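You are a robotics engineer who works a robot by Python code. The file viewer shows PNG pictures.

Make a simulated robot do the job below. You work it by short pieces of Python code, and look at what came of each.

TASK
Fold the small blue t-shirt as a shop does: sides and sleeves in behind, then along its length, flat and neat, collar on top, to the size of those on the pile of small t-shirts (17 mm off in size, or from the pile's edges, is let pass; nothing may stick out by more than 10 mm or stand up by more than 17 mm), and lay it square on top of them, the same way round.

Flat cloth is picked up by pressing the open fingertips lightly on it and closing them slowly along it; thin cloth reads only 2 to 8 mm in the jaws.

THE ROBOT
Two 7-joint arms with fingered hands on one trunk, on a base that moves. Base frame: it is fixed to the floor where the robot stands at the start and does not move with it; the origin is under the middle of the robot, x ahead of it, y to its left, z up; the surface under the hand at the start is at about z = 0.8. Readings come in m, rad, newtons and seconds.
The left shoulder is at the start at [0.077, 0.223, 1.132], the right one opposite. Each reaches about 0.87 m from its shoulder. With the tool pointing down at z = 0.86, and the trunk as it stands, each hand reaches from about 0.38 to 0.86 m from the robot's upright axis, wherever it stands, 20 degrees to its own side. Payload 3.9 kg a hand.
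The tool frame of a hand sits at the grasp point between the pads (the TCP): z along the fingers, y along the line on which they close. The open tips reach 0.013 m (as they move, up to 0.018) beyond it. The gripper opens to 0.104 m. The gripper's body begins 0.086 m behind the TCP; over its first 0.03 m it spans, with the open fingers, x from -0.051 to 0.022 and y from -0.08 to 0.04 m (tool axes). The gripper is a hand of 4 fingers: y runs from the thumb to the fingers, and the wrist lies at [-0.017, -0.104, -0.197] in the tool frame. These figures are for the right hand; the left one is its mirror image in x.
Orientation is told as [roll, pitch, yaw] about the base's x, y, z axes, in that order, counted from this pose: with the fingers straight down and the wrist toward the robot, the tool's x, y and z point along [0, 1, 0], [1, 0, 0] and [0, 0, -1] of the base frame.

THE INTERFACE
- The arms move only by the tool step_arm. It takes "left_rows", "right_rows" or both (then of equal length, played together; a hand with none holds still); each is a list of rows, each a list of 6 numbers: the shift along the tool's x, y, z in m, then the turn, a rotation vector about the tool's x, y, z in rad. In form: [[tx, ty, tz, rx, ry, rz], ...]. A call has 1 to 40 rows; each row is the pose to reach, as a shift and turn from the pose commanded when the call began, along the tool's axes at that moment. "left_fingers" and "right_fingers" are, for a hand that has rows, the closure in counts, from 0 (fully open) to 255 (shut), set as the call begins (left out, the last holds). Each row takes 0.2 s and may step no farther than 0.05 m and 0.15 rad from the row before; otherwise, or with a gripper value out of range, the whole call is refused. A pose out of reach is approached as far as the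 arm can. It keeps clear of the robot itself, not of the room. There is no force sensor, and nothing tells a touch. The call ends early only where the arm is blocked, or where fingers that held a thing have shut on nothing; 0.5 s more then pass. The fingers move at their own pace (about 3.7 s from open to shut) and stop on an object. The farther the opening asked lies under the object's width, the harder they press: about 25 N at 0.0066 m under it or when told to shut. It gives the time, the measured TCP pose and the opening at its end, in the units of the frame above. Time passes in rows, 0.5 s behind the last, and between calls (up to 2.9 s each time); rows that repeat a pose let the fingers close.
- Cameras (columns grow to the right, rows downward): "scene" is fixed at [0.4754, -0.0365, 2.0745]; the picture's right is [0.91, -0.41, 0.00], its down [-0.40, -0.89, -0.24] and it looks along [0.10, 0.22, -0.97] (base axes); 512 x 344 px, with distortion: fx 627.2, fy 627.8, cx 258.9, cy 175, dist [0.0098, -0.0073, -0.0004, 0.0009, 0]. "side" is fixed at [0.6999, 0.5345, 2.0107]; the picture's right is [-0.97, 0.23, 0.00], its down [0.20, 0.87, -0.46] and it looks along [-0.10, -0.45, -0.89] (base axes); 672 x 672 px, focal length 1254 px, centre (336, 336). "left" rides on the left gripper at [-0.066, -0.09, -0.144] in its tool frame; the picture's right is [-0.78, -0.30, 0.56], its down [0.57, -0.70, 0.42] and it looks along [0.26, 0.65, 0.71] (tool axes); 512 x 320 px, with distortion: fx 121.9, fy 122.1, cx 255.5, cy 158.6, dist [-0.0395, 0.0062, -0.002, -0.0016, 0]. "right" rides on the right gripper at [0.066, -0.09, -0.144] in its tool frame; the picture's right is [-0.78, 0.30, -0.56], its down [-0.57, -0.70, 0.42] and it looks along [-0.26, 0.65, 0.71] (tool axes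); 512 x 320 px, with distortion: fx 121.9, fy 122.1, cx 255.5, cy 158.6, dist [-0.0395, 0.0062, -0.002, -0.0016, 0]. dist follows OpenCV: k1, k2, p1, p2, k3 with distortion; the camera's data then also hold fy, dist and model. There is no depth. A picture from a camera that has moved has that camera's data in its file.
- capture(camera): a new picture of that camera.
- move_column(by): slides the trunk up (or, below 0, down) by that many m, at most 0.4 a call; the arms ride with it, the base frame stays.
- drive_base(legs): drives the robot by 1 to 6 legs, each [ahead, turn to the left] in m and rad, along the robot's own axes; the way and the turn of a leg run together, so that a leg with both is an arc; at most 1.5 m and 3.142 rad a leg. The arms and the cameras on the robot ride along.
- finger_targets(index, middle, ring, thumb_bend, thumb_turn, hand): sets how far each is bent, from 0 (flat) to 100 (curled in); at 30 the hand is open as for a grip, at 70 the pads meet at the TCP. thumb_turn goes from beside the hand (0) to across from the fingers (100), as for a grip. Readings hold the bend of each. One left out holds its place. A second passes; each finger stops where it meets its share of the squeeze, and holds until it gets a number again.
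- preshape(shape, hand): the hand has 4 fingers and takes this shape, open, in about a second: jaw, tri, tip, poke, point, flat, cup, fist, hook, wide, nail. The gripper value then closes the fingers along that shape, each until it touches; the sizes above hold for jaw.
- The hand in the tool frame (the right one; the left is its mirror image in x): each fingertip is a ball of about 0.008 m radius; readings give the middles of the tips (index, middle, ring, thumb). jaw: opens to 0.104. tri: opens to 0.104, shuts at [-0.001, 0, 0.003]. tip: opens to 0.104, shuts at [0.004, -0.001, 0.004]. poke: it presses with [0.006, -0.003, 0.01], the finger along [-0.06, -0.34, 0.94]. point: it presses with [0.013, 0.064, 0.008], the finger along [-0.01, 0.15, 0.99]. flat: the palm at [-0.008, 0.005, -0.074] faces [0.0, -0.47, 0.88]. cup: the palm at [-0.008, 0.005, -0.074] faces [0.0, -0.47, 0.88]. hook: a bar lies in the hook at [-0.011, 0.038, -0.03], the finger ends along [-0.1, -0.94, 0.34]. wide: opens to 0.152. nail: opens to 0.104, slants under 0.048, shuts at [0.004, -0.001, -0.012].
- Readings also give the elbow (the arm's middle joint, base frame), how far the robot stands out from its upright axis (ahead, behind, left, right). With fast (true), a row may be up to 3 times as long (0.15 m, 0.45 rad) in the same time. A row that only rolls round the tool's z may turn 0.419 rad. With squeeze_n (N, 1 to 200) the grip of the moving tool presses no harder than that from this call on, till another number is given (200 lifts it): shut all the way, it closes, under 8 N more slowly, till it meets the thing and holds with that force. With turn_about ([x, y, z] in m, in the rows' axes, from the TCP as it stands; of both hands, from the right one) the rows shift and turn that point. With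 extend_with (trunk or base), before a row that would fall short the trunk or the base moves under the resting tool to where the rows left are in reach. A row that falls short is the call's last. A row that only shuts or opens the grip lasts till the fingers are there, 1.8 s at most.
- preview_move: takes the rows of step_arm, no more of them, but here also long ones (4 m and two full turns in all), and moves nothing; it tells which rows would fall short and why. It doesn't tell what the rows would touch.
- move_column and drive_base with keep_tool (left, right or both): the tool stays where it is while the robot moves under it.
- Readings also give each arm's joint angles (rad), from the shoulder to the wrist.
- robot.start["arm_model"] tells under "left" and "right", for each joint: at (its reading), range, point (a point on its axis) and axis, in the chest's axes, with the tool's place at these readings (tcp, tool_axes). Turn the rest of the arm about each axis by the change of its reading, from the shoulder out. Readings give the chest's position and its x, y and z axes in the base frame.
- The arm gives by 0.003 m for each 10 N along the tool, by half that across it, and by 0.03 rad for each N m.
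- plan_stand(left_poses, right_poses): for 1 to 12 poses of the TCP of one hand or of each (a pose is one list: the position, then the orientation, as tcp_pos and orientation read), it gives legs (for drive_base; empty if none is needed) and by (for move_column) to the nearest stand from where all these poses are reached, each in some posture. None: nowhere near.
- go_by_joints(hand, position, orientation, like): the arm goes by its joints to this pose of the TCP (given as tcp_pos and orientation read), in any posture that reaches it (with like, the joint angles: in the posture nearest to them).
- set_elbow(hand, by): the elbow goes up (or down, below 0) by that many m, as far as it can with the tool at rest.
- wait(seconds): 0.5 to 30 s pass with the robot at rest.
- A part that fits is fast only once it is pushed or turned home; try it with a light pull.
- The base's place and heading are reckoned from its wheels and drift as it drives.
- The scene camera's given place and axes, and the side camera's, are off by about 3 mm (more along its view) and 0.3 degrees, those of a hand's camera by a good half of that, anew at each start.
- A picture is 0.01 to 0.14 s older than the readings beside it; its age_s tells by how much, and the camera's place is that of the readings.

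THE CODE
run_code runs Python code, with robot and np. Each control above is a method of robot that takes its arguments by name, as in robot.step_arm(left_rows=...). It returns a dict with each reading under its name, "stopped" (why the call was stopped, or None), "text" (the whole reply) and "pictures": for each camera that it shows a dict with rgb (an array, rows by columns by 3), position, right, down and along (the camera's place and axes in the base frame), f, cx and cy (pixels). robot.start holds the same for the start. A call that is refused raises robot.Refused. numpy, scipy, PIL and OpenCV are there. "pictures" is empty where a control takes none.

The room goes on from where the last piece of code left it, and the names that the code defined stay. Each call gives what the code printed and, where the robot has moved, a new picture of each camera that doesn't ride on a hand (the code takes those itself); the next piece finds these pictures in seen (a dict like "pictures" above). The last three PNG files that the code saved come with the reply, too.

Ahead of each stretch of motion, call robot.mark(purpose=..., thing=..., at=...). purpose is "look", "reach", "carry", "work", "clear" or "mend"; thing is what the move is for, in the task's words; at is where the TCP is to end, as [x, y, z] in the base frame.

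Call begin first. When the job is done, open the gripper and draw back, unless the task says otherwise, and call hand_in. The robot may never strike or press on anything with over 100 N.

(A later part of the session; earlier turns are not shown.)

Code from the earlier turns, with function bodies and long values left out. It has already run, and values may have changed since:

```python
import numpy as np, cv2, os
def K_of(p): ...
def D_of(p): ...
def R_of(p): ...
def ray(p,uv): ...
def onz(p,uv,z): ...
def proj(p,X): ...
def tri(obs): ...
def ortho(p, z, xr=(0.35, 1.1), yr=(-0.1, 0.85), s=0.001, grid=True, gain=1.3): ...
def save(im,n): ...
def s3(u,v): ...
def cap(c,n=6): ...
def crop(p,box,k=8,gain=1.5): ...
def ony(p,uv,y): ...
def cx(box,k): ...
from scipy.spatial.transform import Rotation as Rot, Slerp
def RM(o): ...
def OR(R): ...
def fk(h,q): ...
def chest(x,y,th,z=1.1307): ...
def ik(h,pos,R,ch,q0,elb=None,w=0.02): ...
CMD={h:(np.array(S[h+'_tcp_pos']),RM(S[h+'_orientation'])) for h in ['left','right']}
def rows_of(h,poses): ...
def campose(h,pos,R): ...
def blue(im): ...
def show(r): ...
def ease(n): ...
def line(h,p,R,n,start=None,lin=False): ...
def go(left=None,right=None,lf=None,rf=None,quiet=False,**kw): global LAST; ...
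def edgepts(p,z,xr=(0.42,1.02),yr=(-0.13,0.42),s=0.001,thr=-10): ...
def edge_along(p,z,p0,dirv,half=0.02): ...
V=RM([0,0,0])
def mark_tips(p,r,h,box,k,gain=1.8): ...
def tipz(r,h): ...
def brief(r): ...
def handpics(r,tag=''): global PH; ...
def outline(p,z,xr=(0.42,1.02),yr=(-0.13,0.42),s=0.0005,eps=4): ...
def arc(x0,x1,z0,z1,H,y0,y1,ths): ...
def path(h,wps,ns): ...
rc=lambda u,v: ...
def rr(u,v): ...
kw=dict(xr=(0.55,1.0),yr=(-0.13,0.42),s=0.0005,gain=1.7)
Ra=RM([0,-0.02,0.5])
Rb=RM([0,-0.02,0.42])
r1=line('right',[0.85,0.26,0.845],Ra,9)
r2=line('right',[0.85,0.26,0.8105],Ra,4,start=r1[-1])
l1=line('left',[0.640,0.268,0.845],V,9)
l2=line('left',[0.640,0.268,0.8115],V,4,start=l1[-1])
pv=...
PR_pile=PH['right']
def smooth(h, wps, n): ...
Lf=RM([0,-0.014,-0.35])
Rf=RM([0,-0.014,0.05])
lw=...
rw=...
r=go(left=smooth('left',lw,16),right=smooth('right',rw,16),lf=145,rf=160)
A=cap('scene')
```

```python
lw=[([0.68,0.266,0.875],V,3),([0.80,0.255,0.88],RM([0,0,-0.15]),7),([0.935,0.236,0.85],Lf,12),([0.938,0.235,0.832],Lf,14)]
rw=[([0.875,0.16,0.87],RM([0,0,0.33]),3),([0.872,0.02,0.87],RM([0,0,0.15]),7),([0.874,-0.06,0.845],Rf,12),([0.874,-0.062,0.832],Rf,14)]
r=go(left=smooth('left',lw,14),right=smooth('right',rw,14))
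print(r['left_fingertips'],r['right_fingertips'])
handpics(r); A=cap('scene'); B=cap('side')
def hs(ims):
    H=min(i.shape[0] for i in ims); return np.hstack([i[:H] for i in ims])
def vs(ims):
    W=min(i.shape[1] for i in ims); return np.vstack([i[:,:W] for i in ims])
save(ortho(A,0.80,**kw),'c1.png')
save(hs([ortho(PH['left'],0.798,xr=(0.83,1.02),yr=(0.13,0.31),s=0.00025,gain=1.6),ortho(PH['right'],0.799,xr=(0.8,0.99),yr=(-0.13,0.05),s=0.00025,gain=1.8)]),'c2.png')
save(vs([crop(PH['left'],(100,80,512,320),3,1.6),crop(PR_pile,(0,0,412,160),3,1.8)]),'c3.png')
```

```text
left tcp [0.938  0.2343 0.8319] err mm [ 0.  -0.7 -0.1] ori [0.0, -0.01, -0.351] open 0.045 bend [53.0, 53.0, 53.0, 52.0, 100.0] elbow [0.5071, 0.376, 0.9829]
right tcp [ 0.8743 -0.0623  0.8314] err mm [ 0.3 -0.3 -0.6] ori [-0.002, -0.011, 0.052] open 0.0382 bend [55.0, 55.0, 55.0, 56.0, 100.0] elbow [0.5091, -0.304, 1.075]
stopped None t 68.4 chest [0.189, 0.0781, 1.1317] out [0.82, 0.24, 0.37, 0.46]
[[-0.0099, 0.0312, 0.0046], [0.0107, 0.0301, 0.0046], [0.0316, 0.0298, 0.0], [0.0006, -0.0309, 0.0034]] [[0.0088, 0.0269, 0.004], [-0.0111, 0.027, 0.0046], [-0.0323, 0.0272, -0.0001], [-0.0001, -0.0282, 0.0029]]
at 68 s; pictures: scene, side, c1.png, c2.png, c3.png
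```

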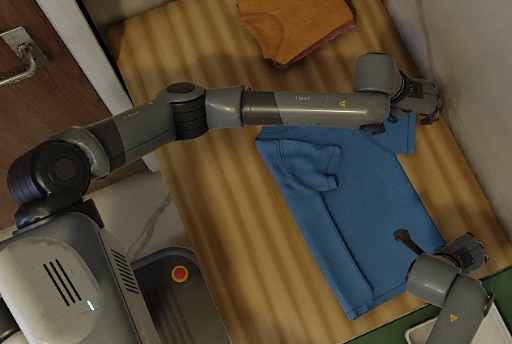

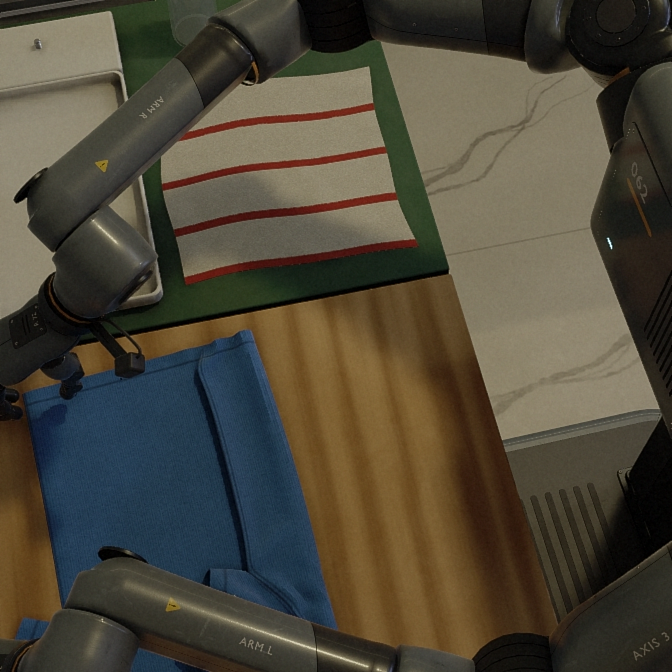

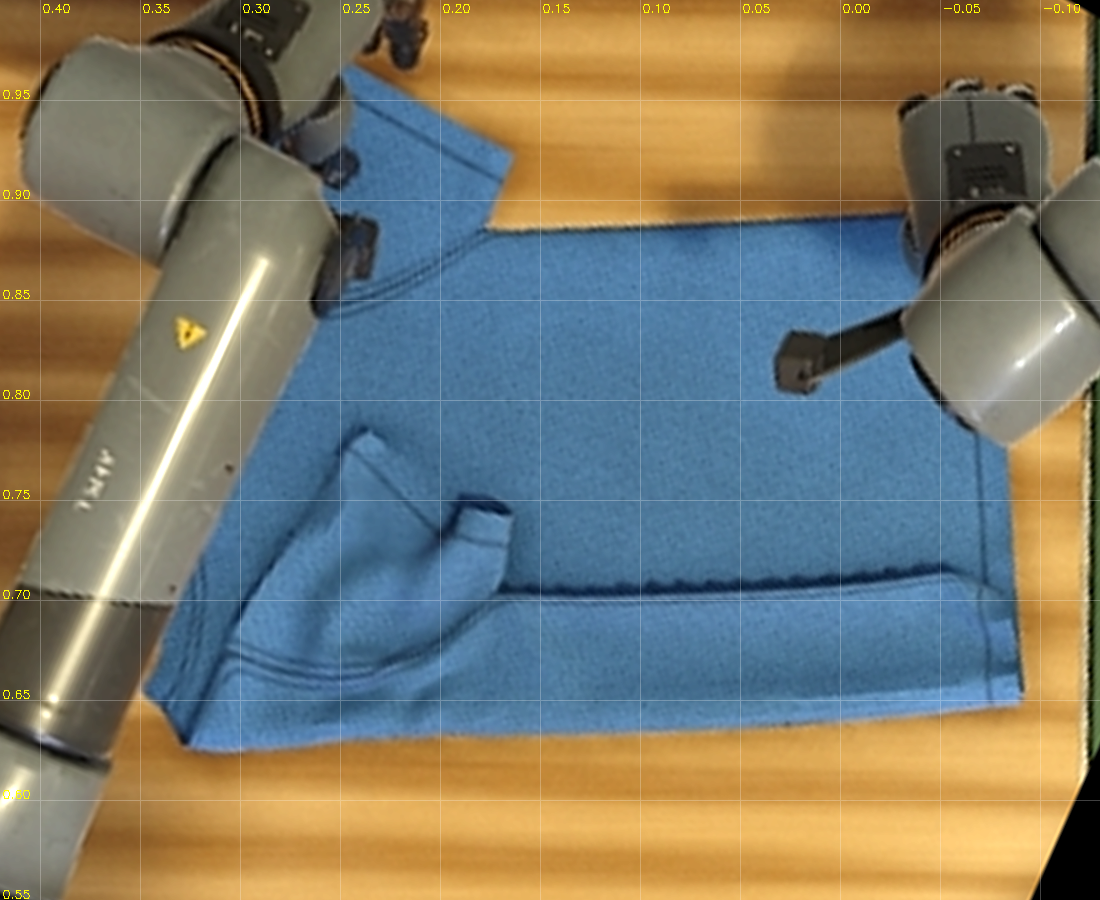

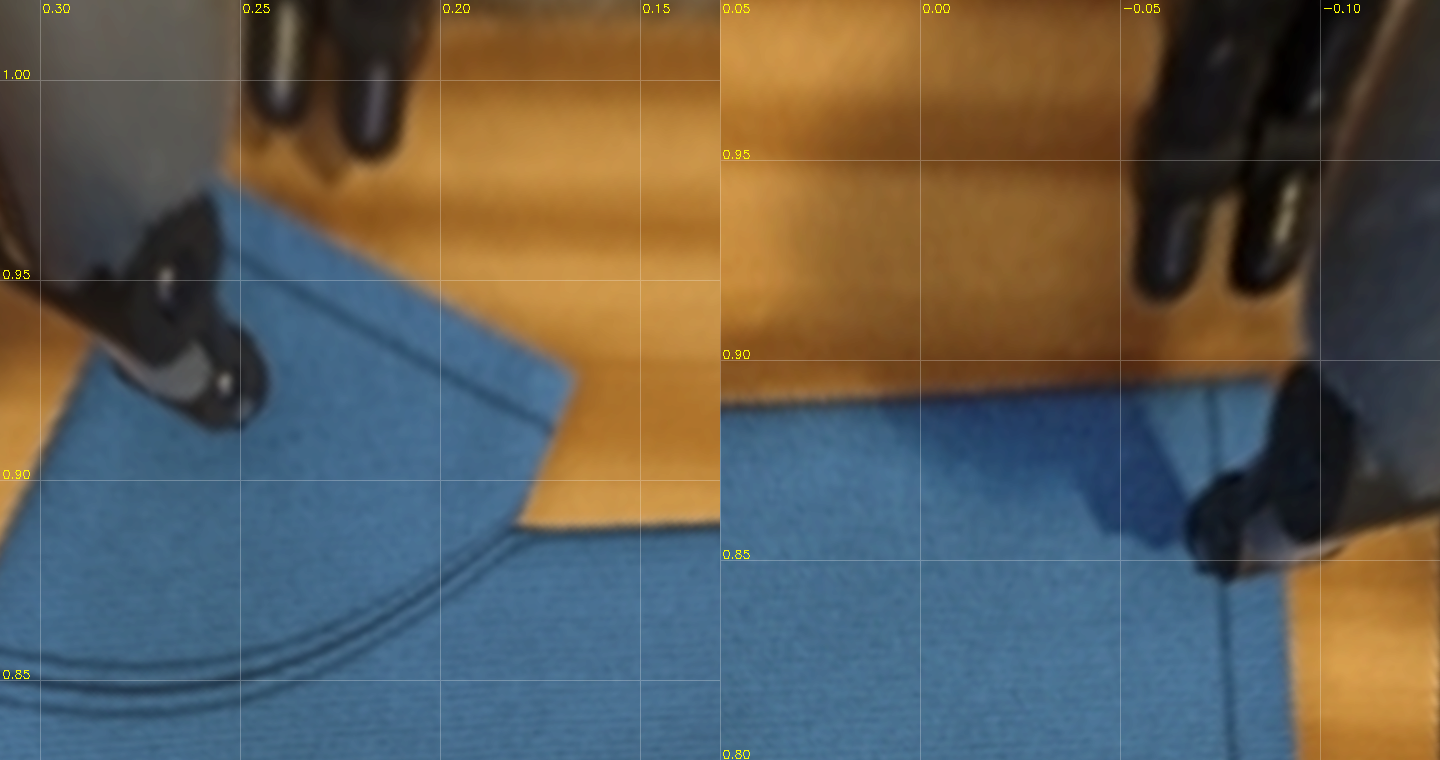

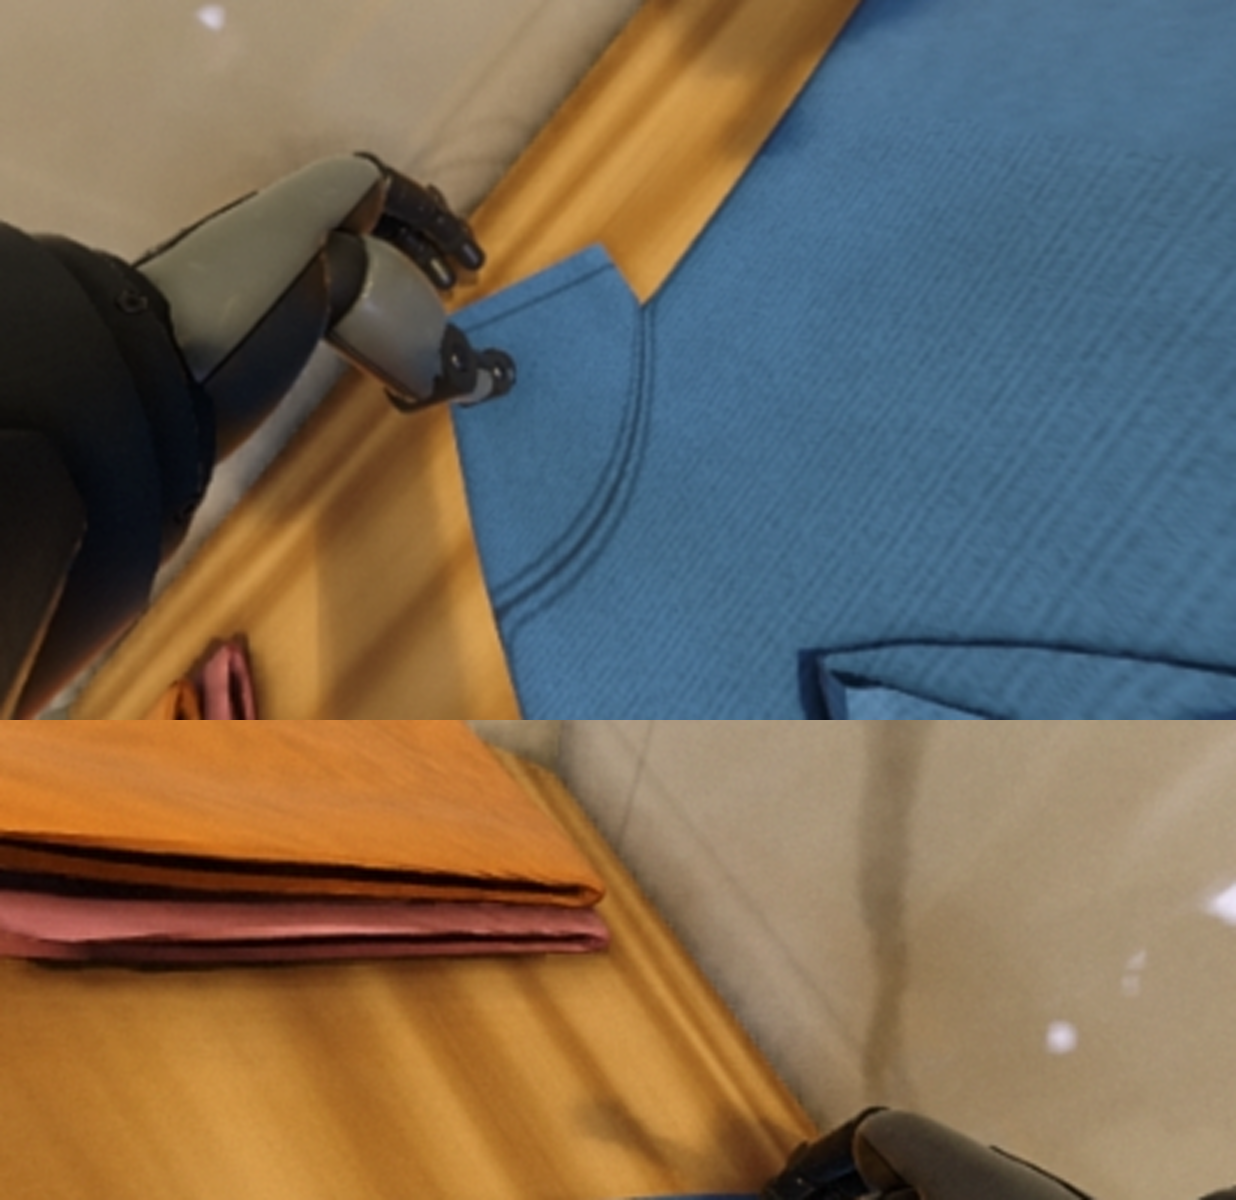

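```python
r=go(left=line('left',[0.938,0.235,0.8095],Lf,5),right=line('right',[0.875,-0.064,0.8095],Rf,5),rf=168,quiet=True); brief(r)
el=r['left_tcp_pos'][2]-0.8095; er=r['right_tcp_pos'][2]-0.8095
print(el,er)
```

```text
l cmd [0.938  0.235  0.8095] err [ 0.3 -0.1  1.3] ori [0.002, -0.012, -0.351] op 0.045 tips y,z [[31.2, 30.1, 29.8, -30.9], [4.6, 4.6, 0.0, 3.4]]
r cmd [ 0.875  -0.064   0.8095] err [-0.1 -0.1  2.3] ori [-0.002, -0.011, 0.052] op 0.036 tips y,z [[26.2, 25.0, 26.2, -26.7], [3.9, 4.2, 0.4, 2.2]]
0.0012999999999999678 0.0022999999999999687
at 70 s; pictures: scene, side
```

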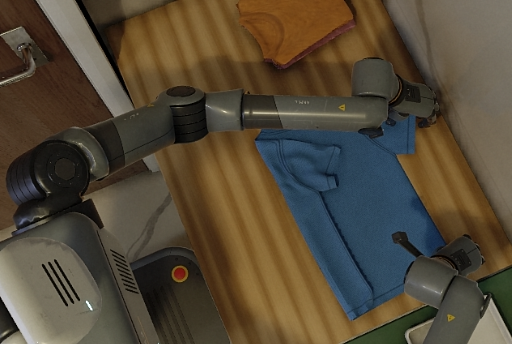

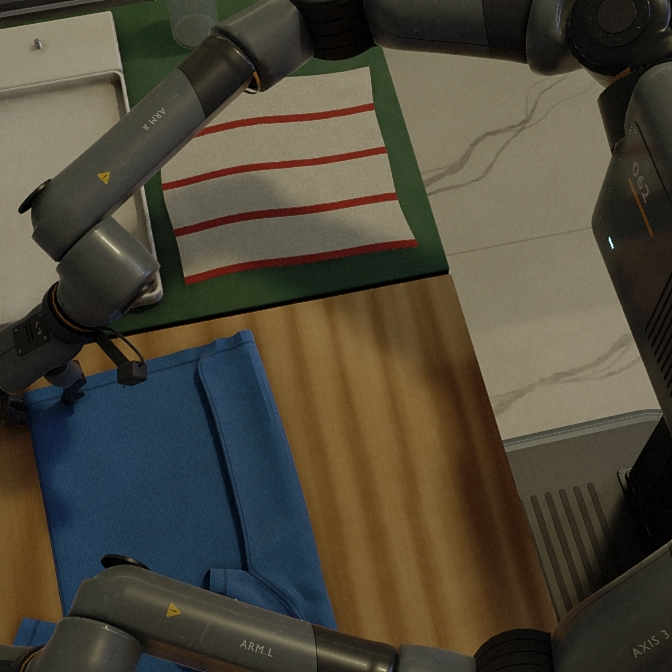

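```python
Rf2=RM([0,-0.026,0.05])
f=np.minimum(np.arange(1,9)/7,1)
r=go(left=[(np.array([0.938-0.003*s,0.235+0.007*s,0.809]),Lf) for s in f],right=[(np.array([0.875,-0.064,0.8095]),Rf2) for s in f],lf=255,rf=255,quiet=True); brief(r)
handpics(r); A=cap('scene'); B=cap('side')
save(ortho(A,0.80,**kw),'c1.png')
```

```text
l cmd [0.935 0.242 0.809] err [-0.9 -0.3  2.6] ori [0.002, -0.012, -0.351] op 0.0 tips y,z [[3.1, 3.0, 3.1, -12.3], [4.0, 4.7, 0.1, 3.7]]
r cmd [ 0.875  -0.064   0.8095] err [0.5 0.2 2.9] ori [0.002, -0.031, 0.052] op 0.0 tips y,z [[-1.4, 1.7, 0.3, -6.8], [2.8, 5.3, 0.8, 3.1]]
at 72 s; pictures: scene, side, h.png, c1.png
```

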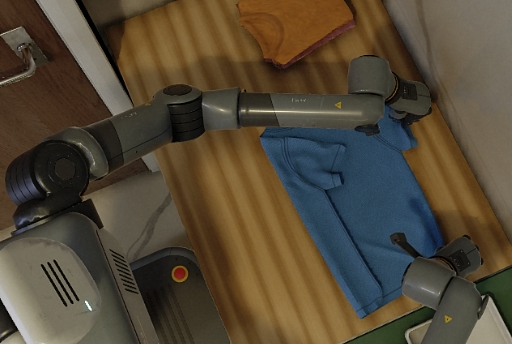

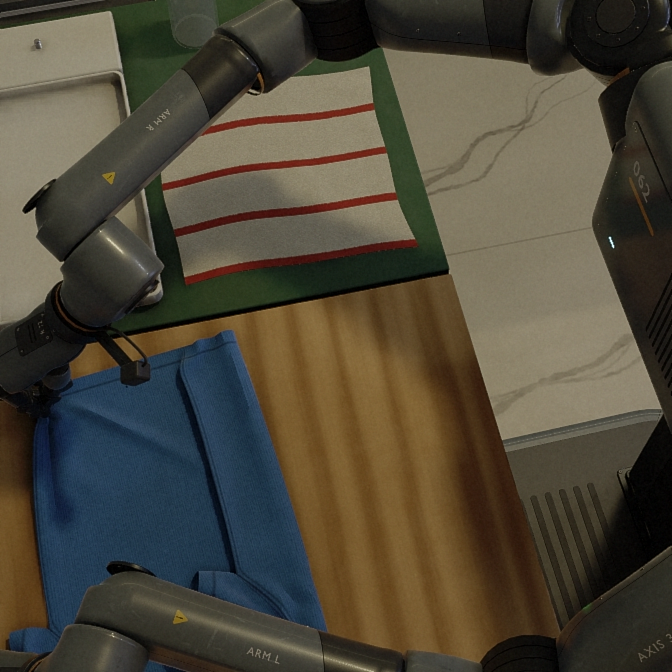

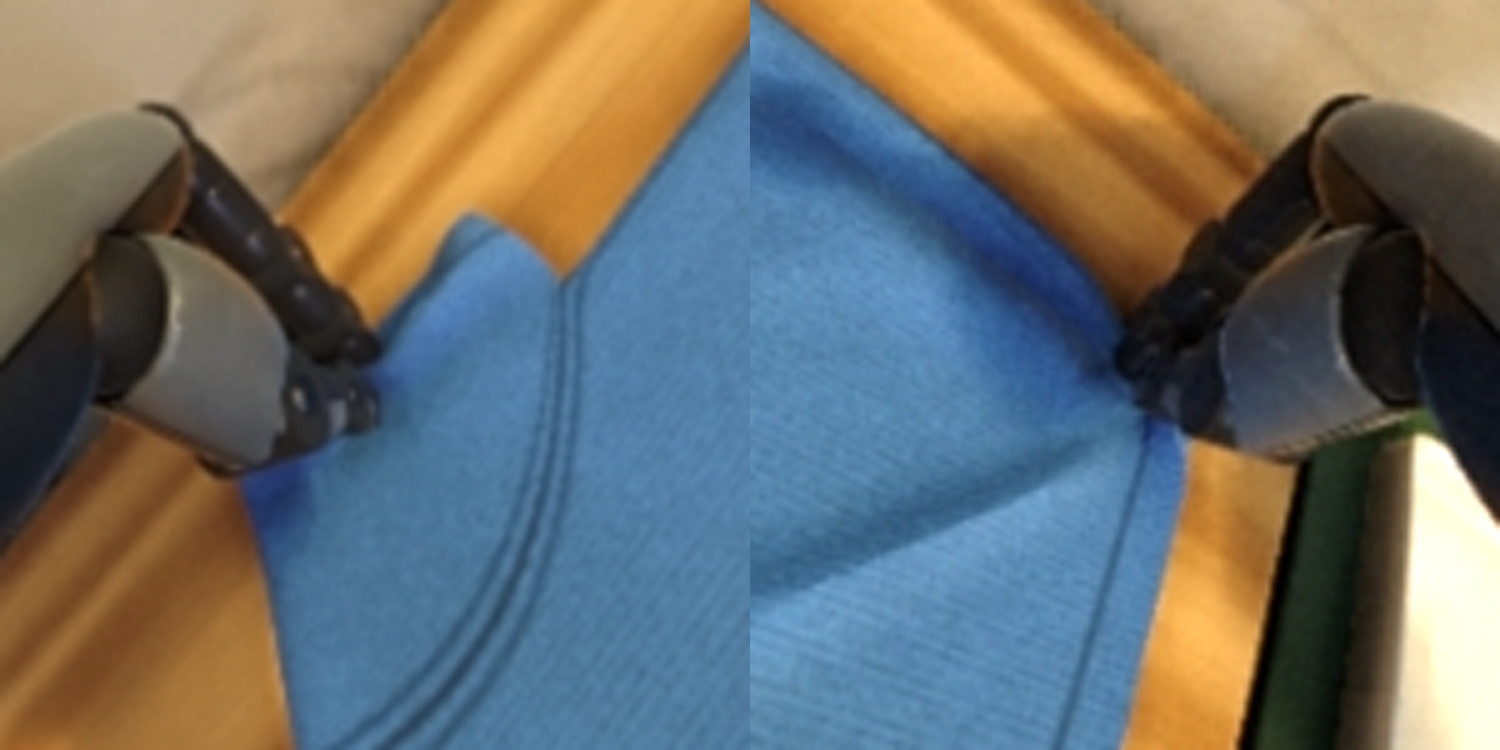

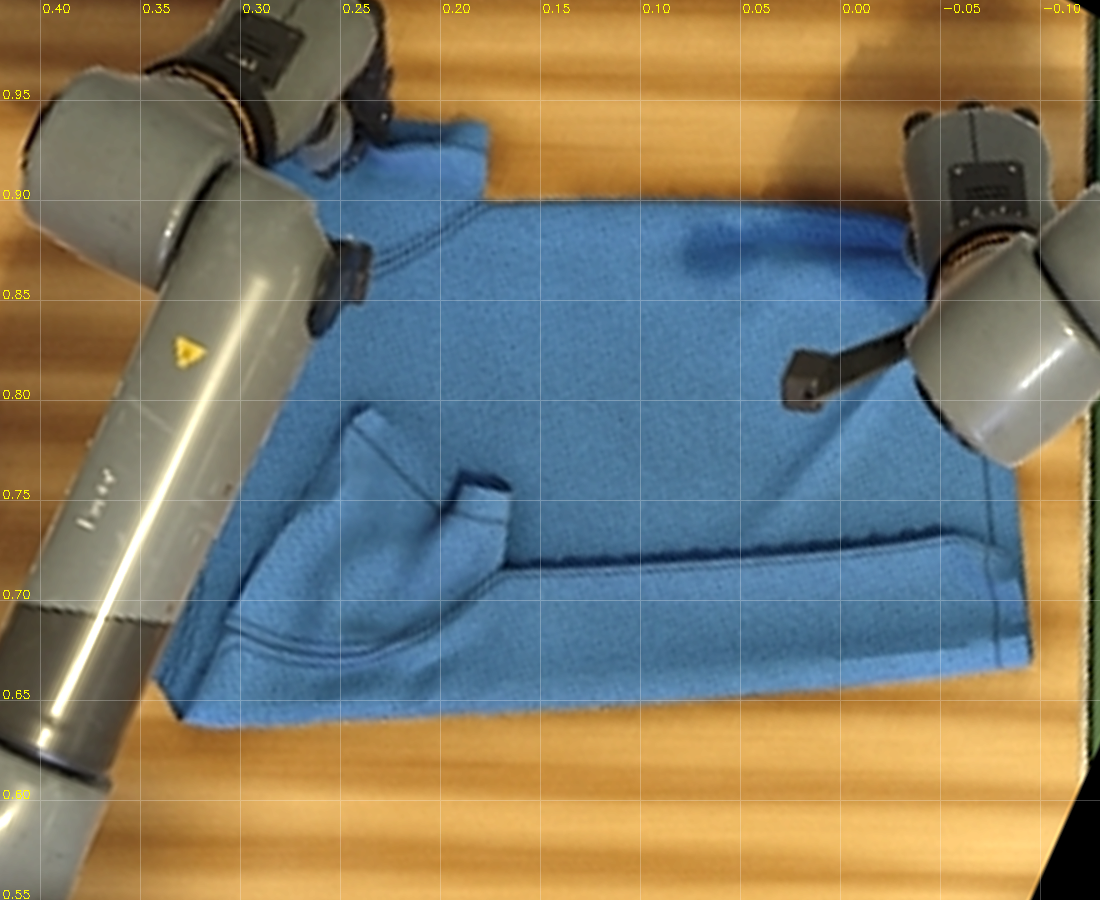

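```python
robot.mark(purpose='work',thing='small blue t-shirt, far side and sleeve',at=[0.727,0.227,0.83])
FL=dict(x0=0.935,x1=0.727,z0=0.8115,z1=0.830,H=0.094,y0=0.242,y1=0.227)
FR=dict(x0=0.875,x1=0.820,z0=0.8125,z1=0.826,H=0.024,y0=-0.064,y1=-0.069)
def farposes(deg):
    th=np.radians(deg); s=th/np.pi
    l=[(p,RM([0,-0.3*max(0,(k-0.3)/0.7),-0.35+0.7*k])) for p,k in zip(arc(ths=th,**FL),s)]
    rr=[(p,RM([0,-0.03-0.35*max(0,(k-0.3)/0.7),0.05+0.03*k])) for p,k in zip(arc(ths=th,**FR),s)]
    return l,rr
l,rr=farposes(np.array([5,12,21,31,42,53,63,70]))
r=go(left=l,right=rr,quiet=True); brief(r)
handpics(r); A=cap('scene'); B=cap('side')
save(vs([crop(PH['left'],(150,60,512,300),3,1.8),crop(PH['right'],(0,60,362,300),3,1.8)]),'c3.png')
```

```text
l cmd [0.8666 0.2362 0.907 ] err [0.4 0.  0.4] ori [0.002, -0.043, -0.075] op 0.0 tips y,z [[-2.1, 3.0, 0.6, -9.3], [3.3, 4.7, -0.5, 2.3]]
r cmd [ 0.8569 -0.0659  0.8403] err [-0.1 -0.4 -0.3] ori [-0.004, -0.075, 0.061] op 0.0 tips y,z [[5.5, 3.9, 3.6, -4.0], [5.6, 4.7, 0.4, 2.2]]
at 75 s; pictures: scene, side, h.png, c3.png
```

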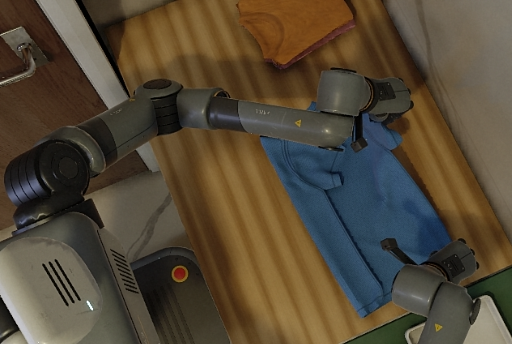

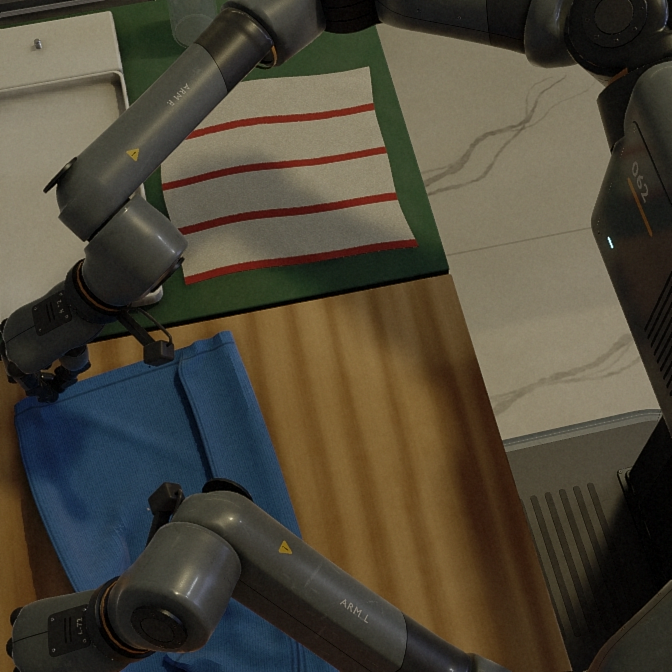

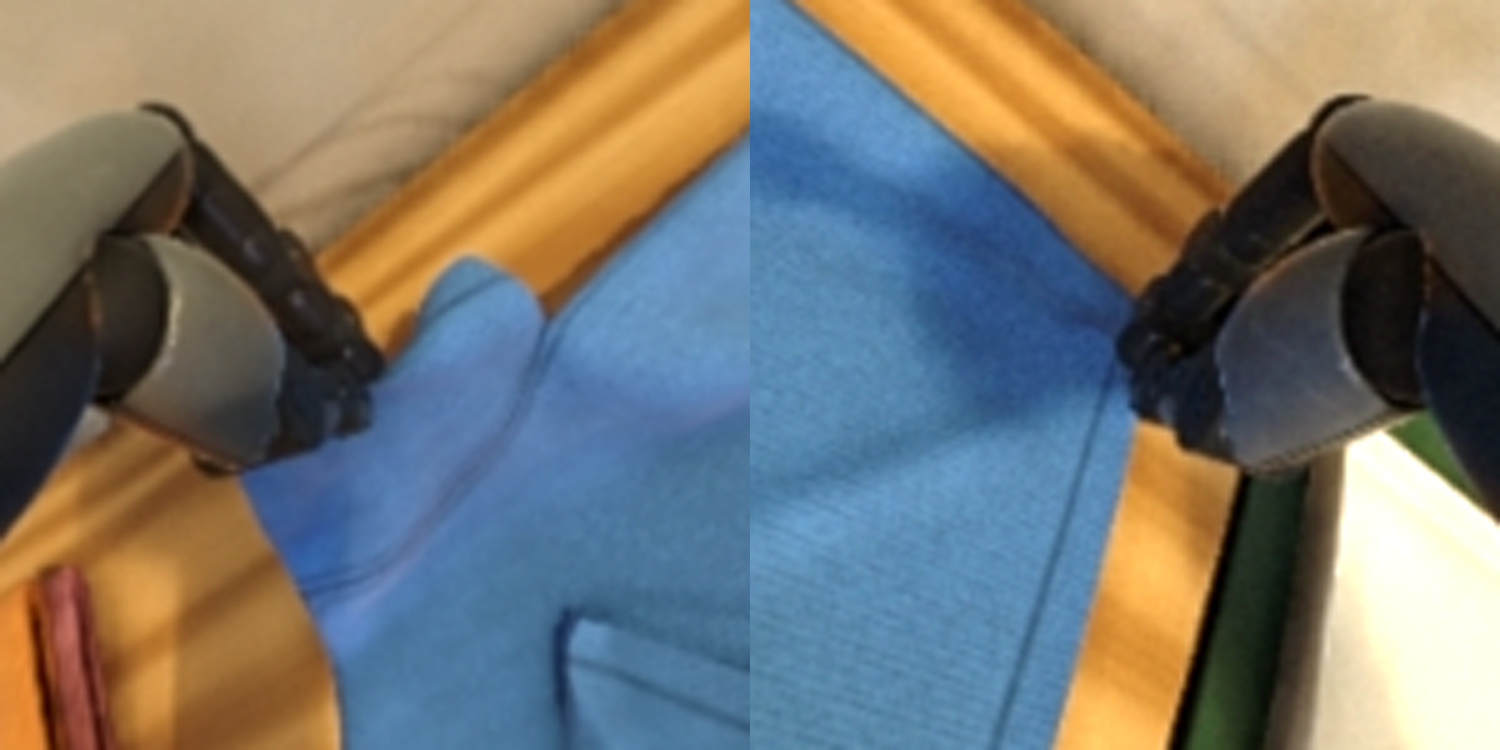

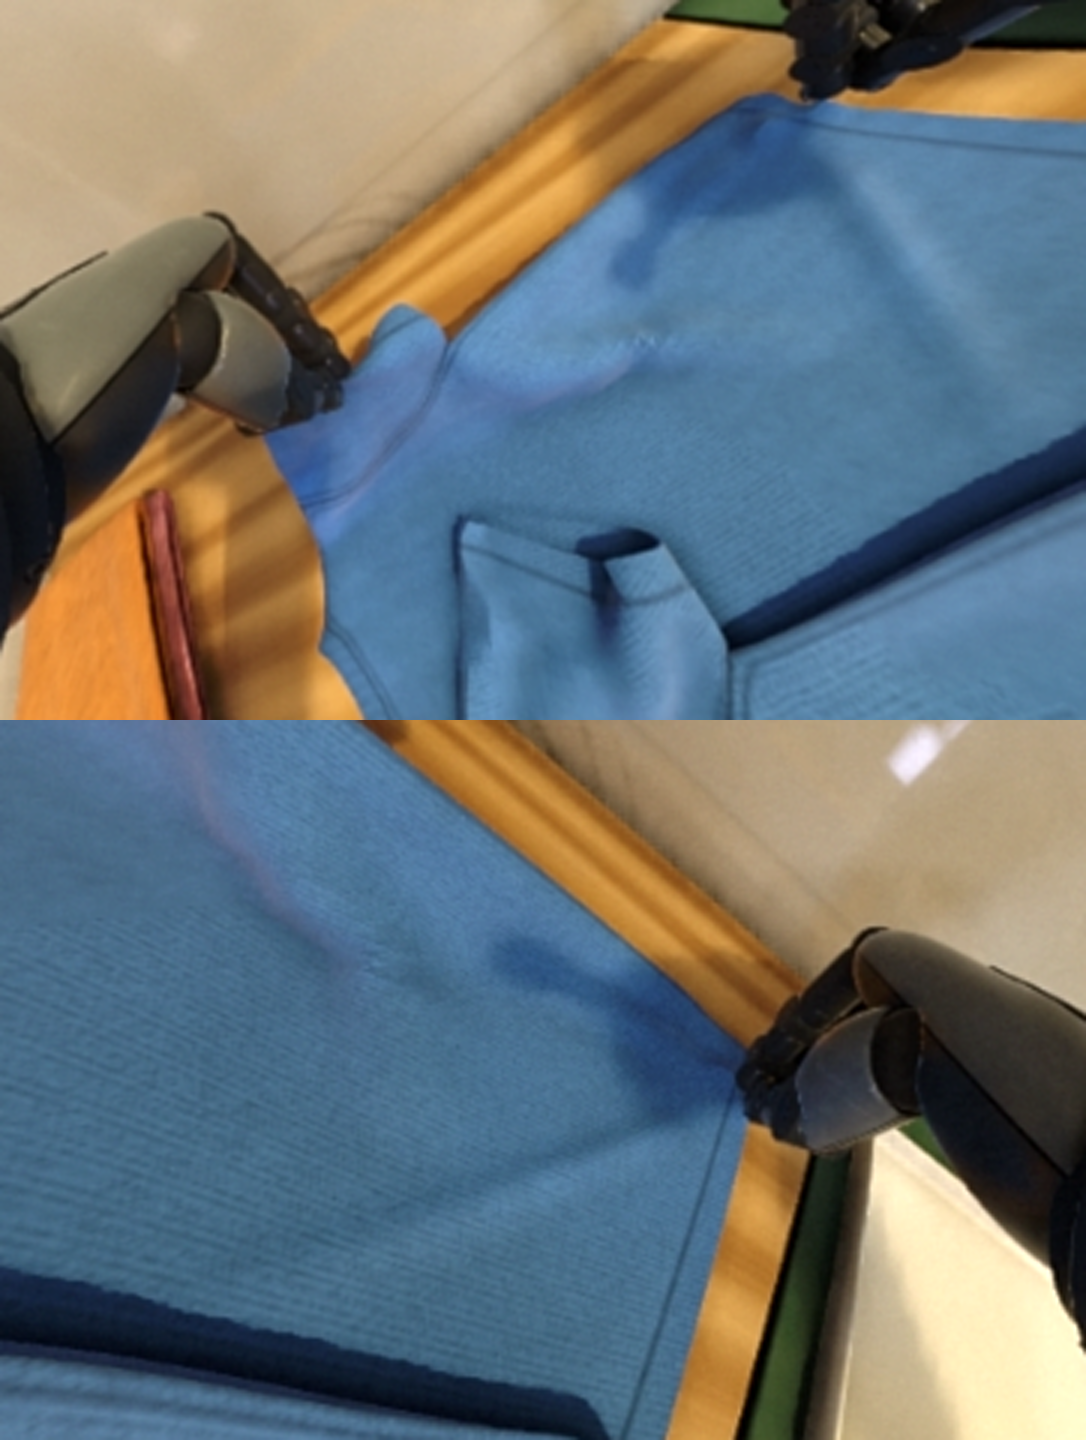

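```python
robot.mark(purpose='mend',thing='small blue t-shirt, far side edge',at=[0.885,-0.01,0.815])
l,_=farposes(np.array([74,79,85,91,96,100]))
r=go(left=l,right=smooth('right',[([0.868,-0.055,0.865],RM([0,-0.03,0.06]),3),([0.885,-0.02,0.865],RM([0,0,0.07]),6)],6),rf=135,quiet=True); brief(r)
handpics(r); A=cap('scene'); B=cap('side')
save(vs([crop(PH['left'],(150,20,512,260),3,1.8),crop(PH['right'],(0,30,362,270),3,1.8)]),'c3.png')
save(ortho(A,0.80,**kw),'c1.png'); save(crop(B,(0,330,250,672),3,2.5),'c2.png')
```

```text
l cmd [0.8129 0.2337 0.9143] err [ 0.5 -0.4  0.4] ori [-0.004, -0.11, 0.042] op 0.0 tips y,z [[-2.1, 3.0, 0.6, -9.3], [3.3, 4.7, -0.5, 2.3]]
r cmd [ 0.885 -0.02   0.865] err [ 0.5 -0.3 -0.4] ori [-0.004, 0.0, 0.067] op 0.049 tips y,z [[32.0, 32.4, 32.6, -33.1], [5.8, 4.2, 0.7, 3.3]]
at 77 s; pictures: scene, side, c3.png, c1.png, c2.png
```

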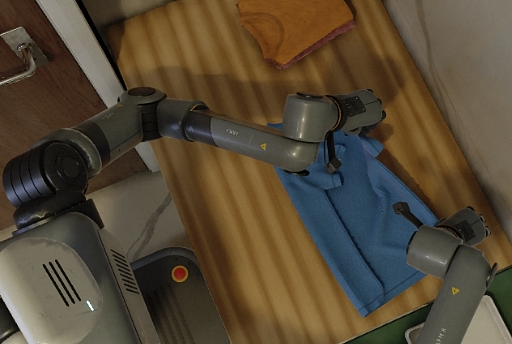

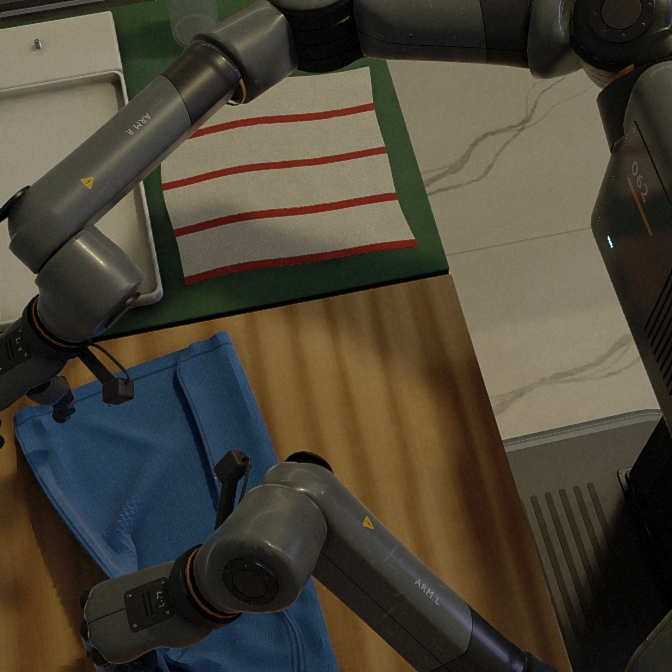

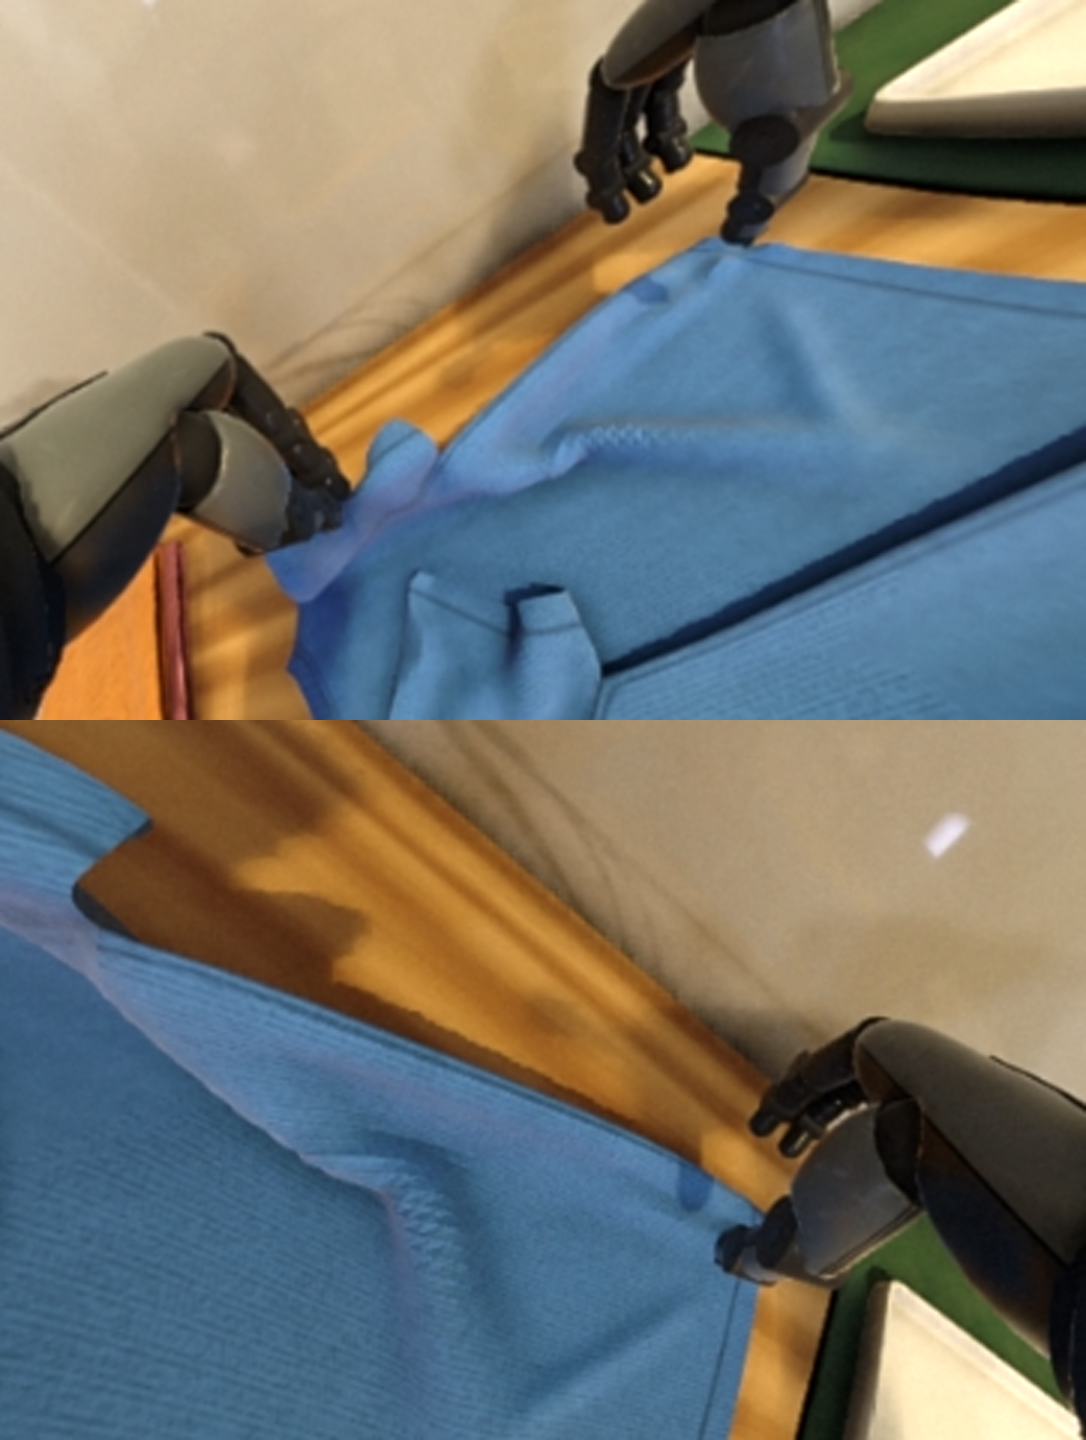

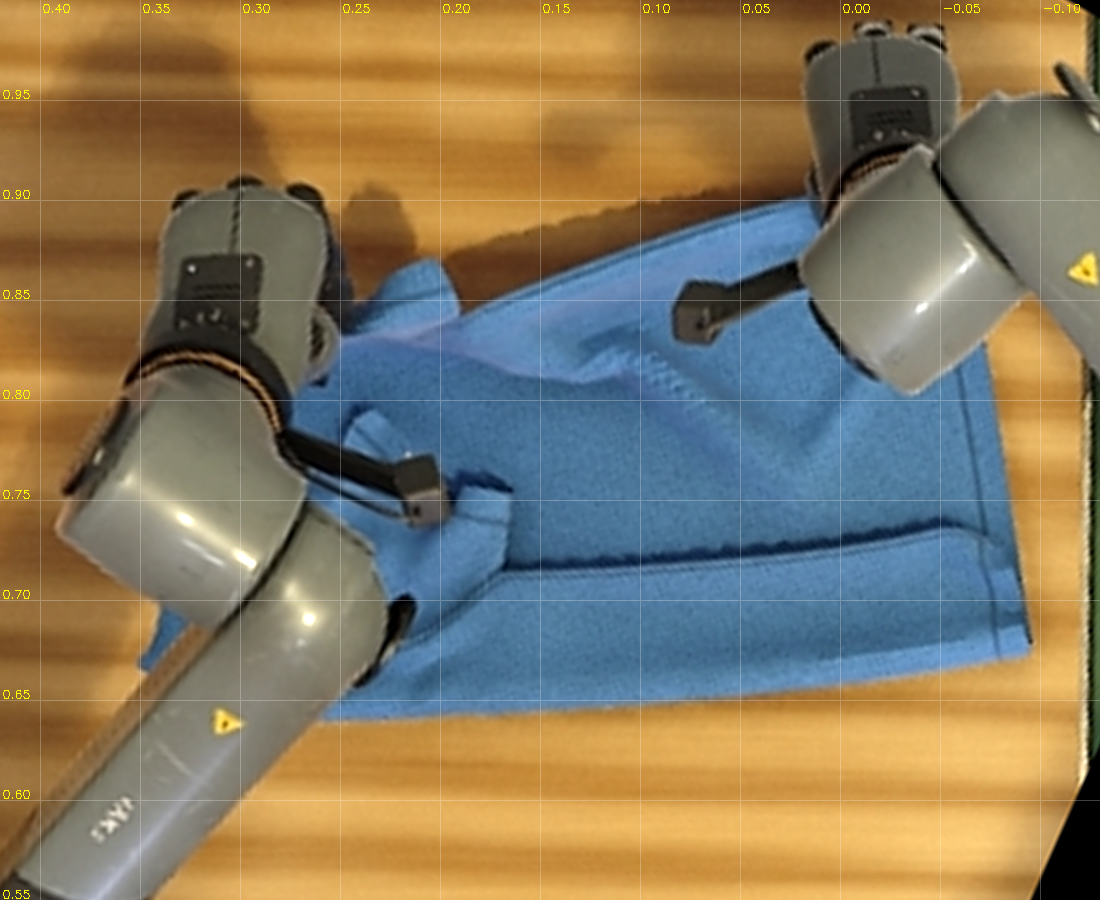

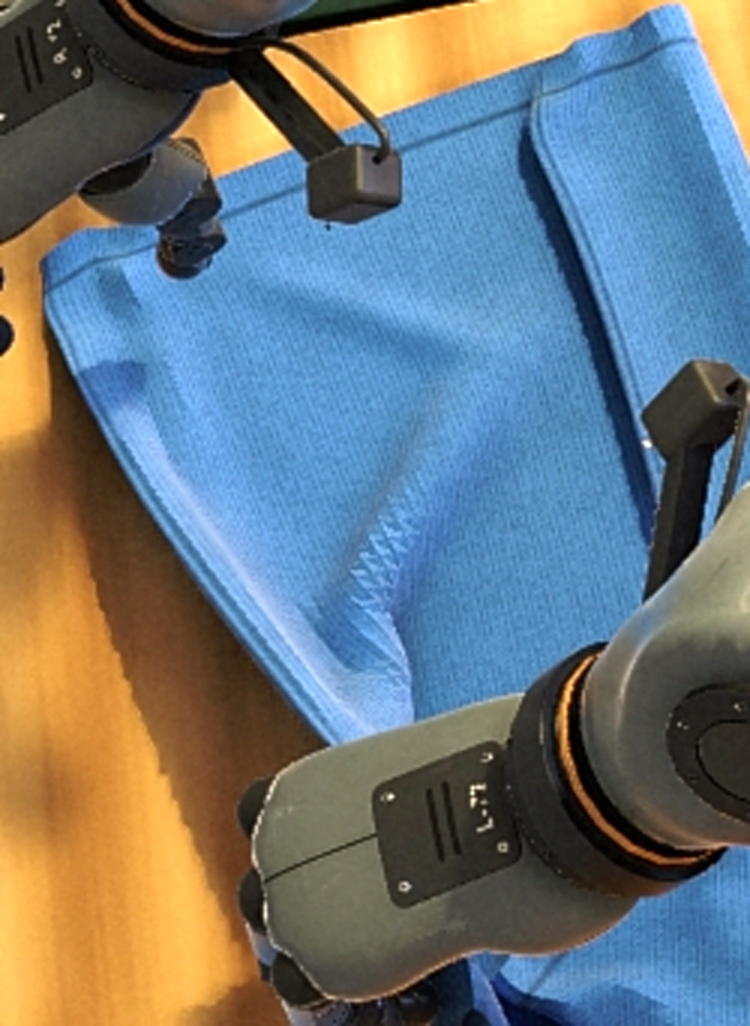

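```python
def edge_x(p,z,y,x0=0.84,x1=0.97):
    xs=np.arange(x0,x1,0.0003); pts=np.stack([xs,np.full_like(xs,y),np.full_like(xs,z)],1)
    uv=proj(p,pts).astype(np.float32); c=cv2.remap(p['rgb'].astype(np.float32),uv[:,0:1],uv[:,1:2],cv2.INTER_LINEAR)[:,0]
    b=(c[:,2]-c[:,0])>0
    i=np.where(b[:-1]&~b[1:])[0]
    return round(float(xs[i[0]]),4) if len(i) else np.nan
for y in [-0.04,-0.02,0.0,0.02,0.04,0.07,0.1]:
    print('y',y)
    for z in [0.80,0.81,0.82,0.83,0.84]:
        print('   z',z,'scene',edge_x(A,z,y),'side',round(edge_x(B,z+0.006,y-0.003)-0.002,4),'R',edge_x(PH['right'],z,y-0.009),'L',edge_x(PH['left'],z-0.002,y+0.002))
save(hs([ortho(PH['right'],0.80,xr=(0.78,0.97),yr=(-0.11,0.12),s=0.0003,gain=1.8),ortho(B,0.806,xr=(0.78,0.97),yr=(-0.11,0.12),s=0.0003,gain=2.2)]),'c2.png')
```

```text
y -0.04
   z 0.8 scene nan side 0.8629 R 0.9072 L 0.9093
   z 0.81 scene nan side 0.8605 R 0.8607 L 0.9006
   z 0.82 scene nan side 0.8605 R 0.8571 L 0.8664
   z 0.83 scene nan side 0.8998 R 0.8919 L 0.8859
   z 0.84 scene nan side 0.8731 R 0.8925 L 0.8859
y -0.02
   z 0.8 scene nan side 0.9067 R 0.9069 L 0.9105
   z 0.81 scene nan side 0.9061 R 0.9018 L 0.9027
   z 0.82 scene nan side 0.9055 R 0.8967 L 0.8934
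   z 0.83 scene nan side 0.9037 R 0.8913 L 0.8853
   z 0.84 scene nan side 0.8578 R 0.8856 L 0.8718
y 0.0
   z 0.8 scene nan side 0.9013 R 0.9063 L 0.9126
   z 0.81 scene nan side 0.901 R 0.9009 L 0.9036
   z 0.82 scene nan side 0.9004 R 0.8955 L 0.8946
   z 0.83 scene nan side 0.8998 R 0.8901 L 0.8865
   z 0.84 scene nan side 0.8995 R 0.8847 L 0.8784
y 0.02
   z 0.8 scene 0.8583 side 0.8947 R 0.9054 L 0.9123
   z 0.81 scene 0.8553 side 0.8944 R 0.9003 L 0.9039
   z 0.82 scene 0.8523 side 0.8941 R 0.8949 L 0.8961
   z 0.83 scene 0.849 side 0.8941 R 0.8895 L 0.888
   z 0.84 scene 0.846 side 0.8938 R 0.8841 L 0.8796
y 0.04
   z 0.8 scene 0.8484 side 0.8872 R 0.9018 L 0.9099
   z 0.81 scene 0.8454 side 0.8872 R 0.8964 L 0.9027
   z 0.82 scene 0.8418 side 0.8872 R 0.8913 L 0.8952
   z 0.83 scene 0.8874 side 0.8872 R 0.8862 L 0.888
   z 0.84 scene 0.8841 side 0.8872 R 0.8808 L 0.8799
y 0.07
   z 0.8 scene 0.8889 side 0.8743 R 0.8949 L 0.9033
   z 0.81 scene 0.8853 side 0.8746 R 0.8895 L 0.8964
   z 0.82 scene 0.882 side 0.8749 R 0.8841 L 0.8895
   z 0.83 scene 0.8784 side 0.8752 R 0.879 L 0.8826
   z 0.84 scene 0.8751 side 0.8755 R 0.8739 L 0.8757
y 0.1
   z 0.8 scene 0.8787 side 0.8599 R 0.8865 L 0.8952
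   z 0.81 scene 0.8751 side 0.8605 R 0.8814 L 0.8883
   z 0.82 scene 0.8718 side 0.8608 R 0.876 L 0.8817
   z 0.83 scene 0.8682 side 0.8611 R 0.8706 L 0.8748
   z 0.84 scene 0.8646 side 0.8617 R 0.8652 L 0.8682
at 77 s; pictures: c2.png
```

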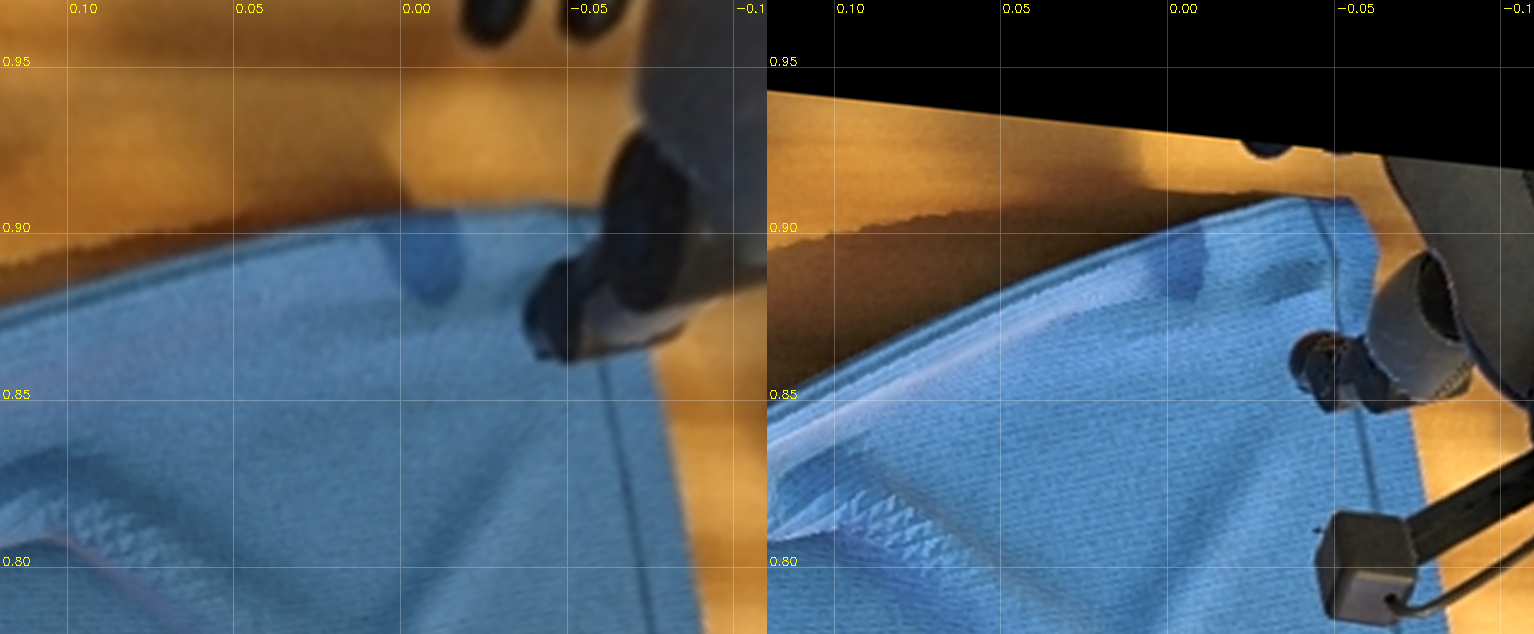

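```python
Re=RM([0,0.06,0.25])
r=go(right=smooth('right',[([0.886,0.014,0.845],Re,3),([0.885,0.016,0.8135],Re,7)],7),quiet=True); brief(r)
handpics(r,'0')
f=np.minimum(np.arange(1,10)/7,1)
r=go(right=[(np.array([0.885-0.020*s,0.016-0.005*s,0.8135-0.002*s]),Re) for s in f],rf=255,quiet=True); brief(r)
handpics(r,'1'); B=cap('side'); save(crop(B,(0,330,250,672),3,2.5),'c2.png')
```

```text
l cmd [0.8129 0.2337 0.9143] err [ 0.1 -0.8 -0.1] ori [-0.003, -0.108, 0.04] op 0.0 tips y,z [[-2.1, 2.8, 0.6, -9.3], [3.3, 5.6, -0.5, 2.3]]
r cmd [0.885  0.016  0.8135] err [ 0.2 -0.3  0.2] ori [-0.004, 0.059, 0.255] op 0.049 tips y,z [[32.0, 32.4, 32.6, -33.1], [5.8, 4.2, 0.7, 3.3]]
l cmd [0.8129 0.2337 0.9143] err [-0.  -0.7 -0.1] ori [-0.003, -0.108, 0.04] op 0.0 tips y,z [[-2.1, 2.8, 0.6, -9.3], [3.3, 5.6, -0.5, 2.3]]
r cmd [0.865  0.011  0.8115] err [ 0.4 -0.2  0.1] ori [-0.004, 0.059, 0.255] op 0.0 tips y,z [[3.3, 3.7, 4.9, -13.0], [4.1, 4.4, 0.1, 4.1]]
at 83 s; pictures: scene, side, h0.png, h1.png, c2.png
```

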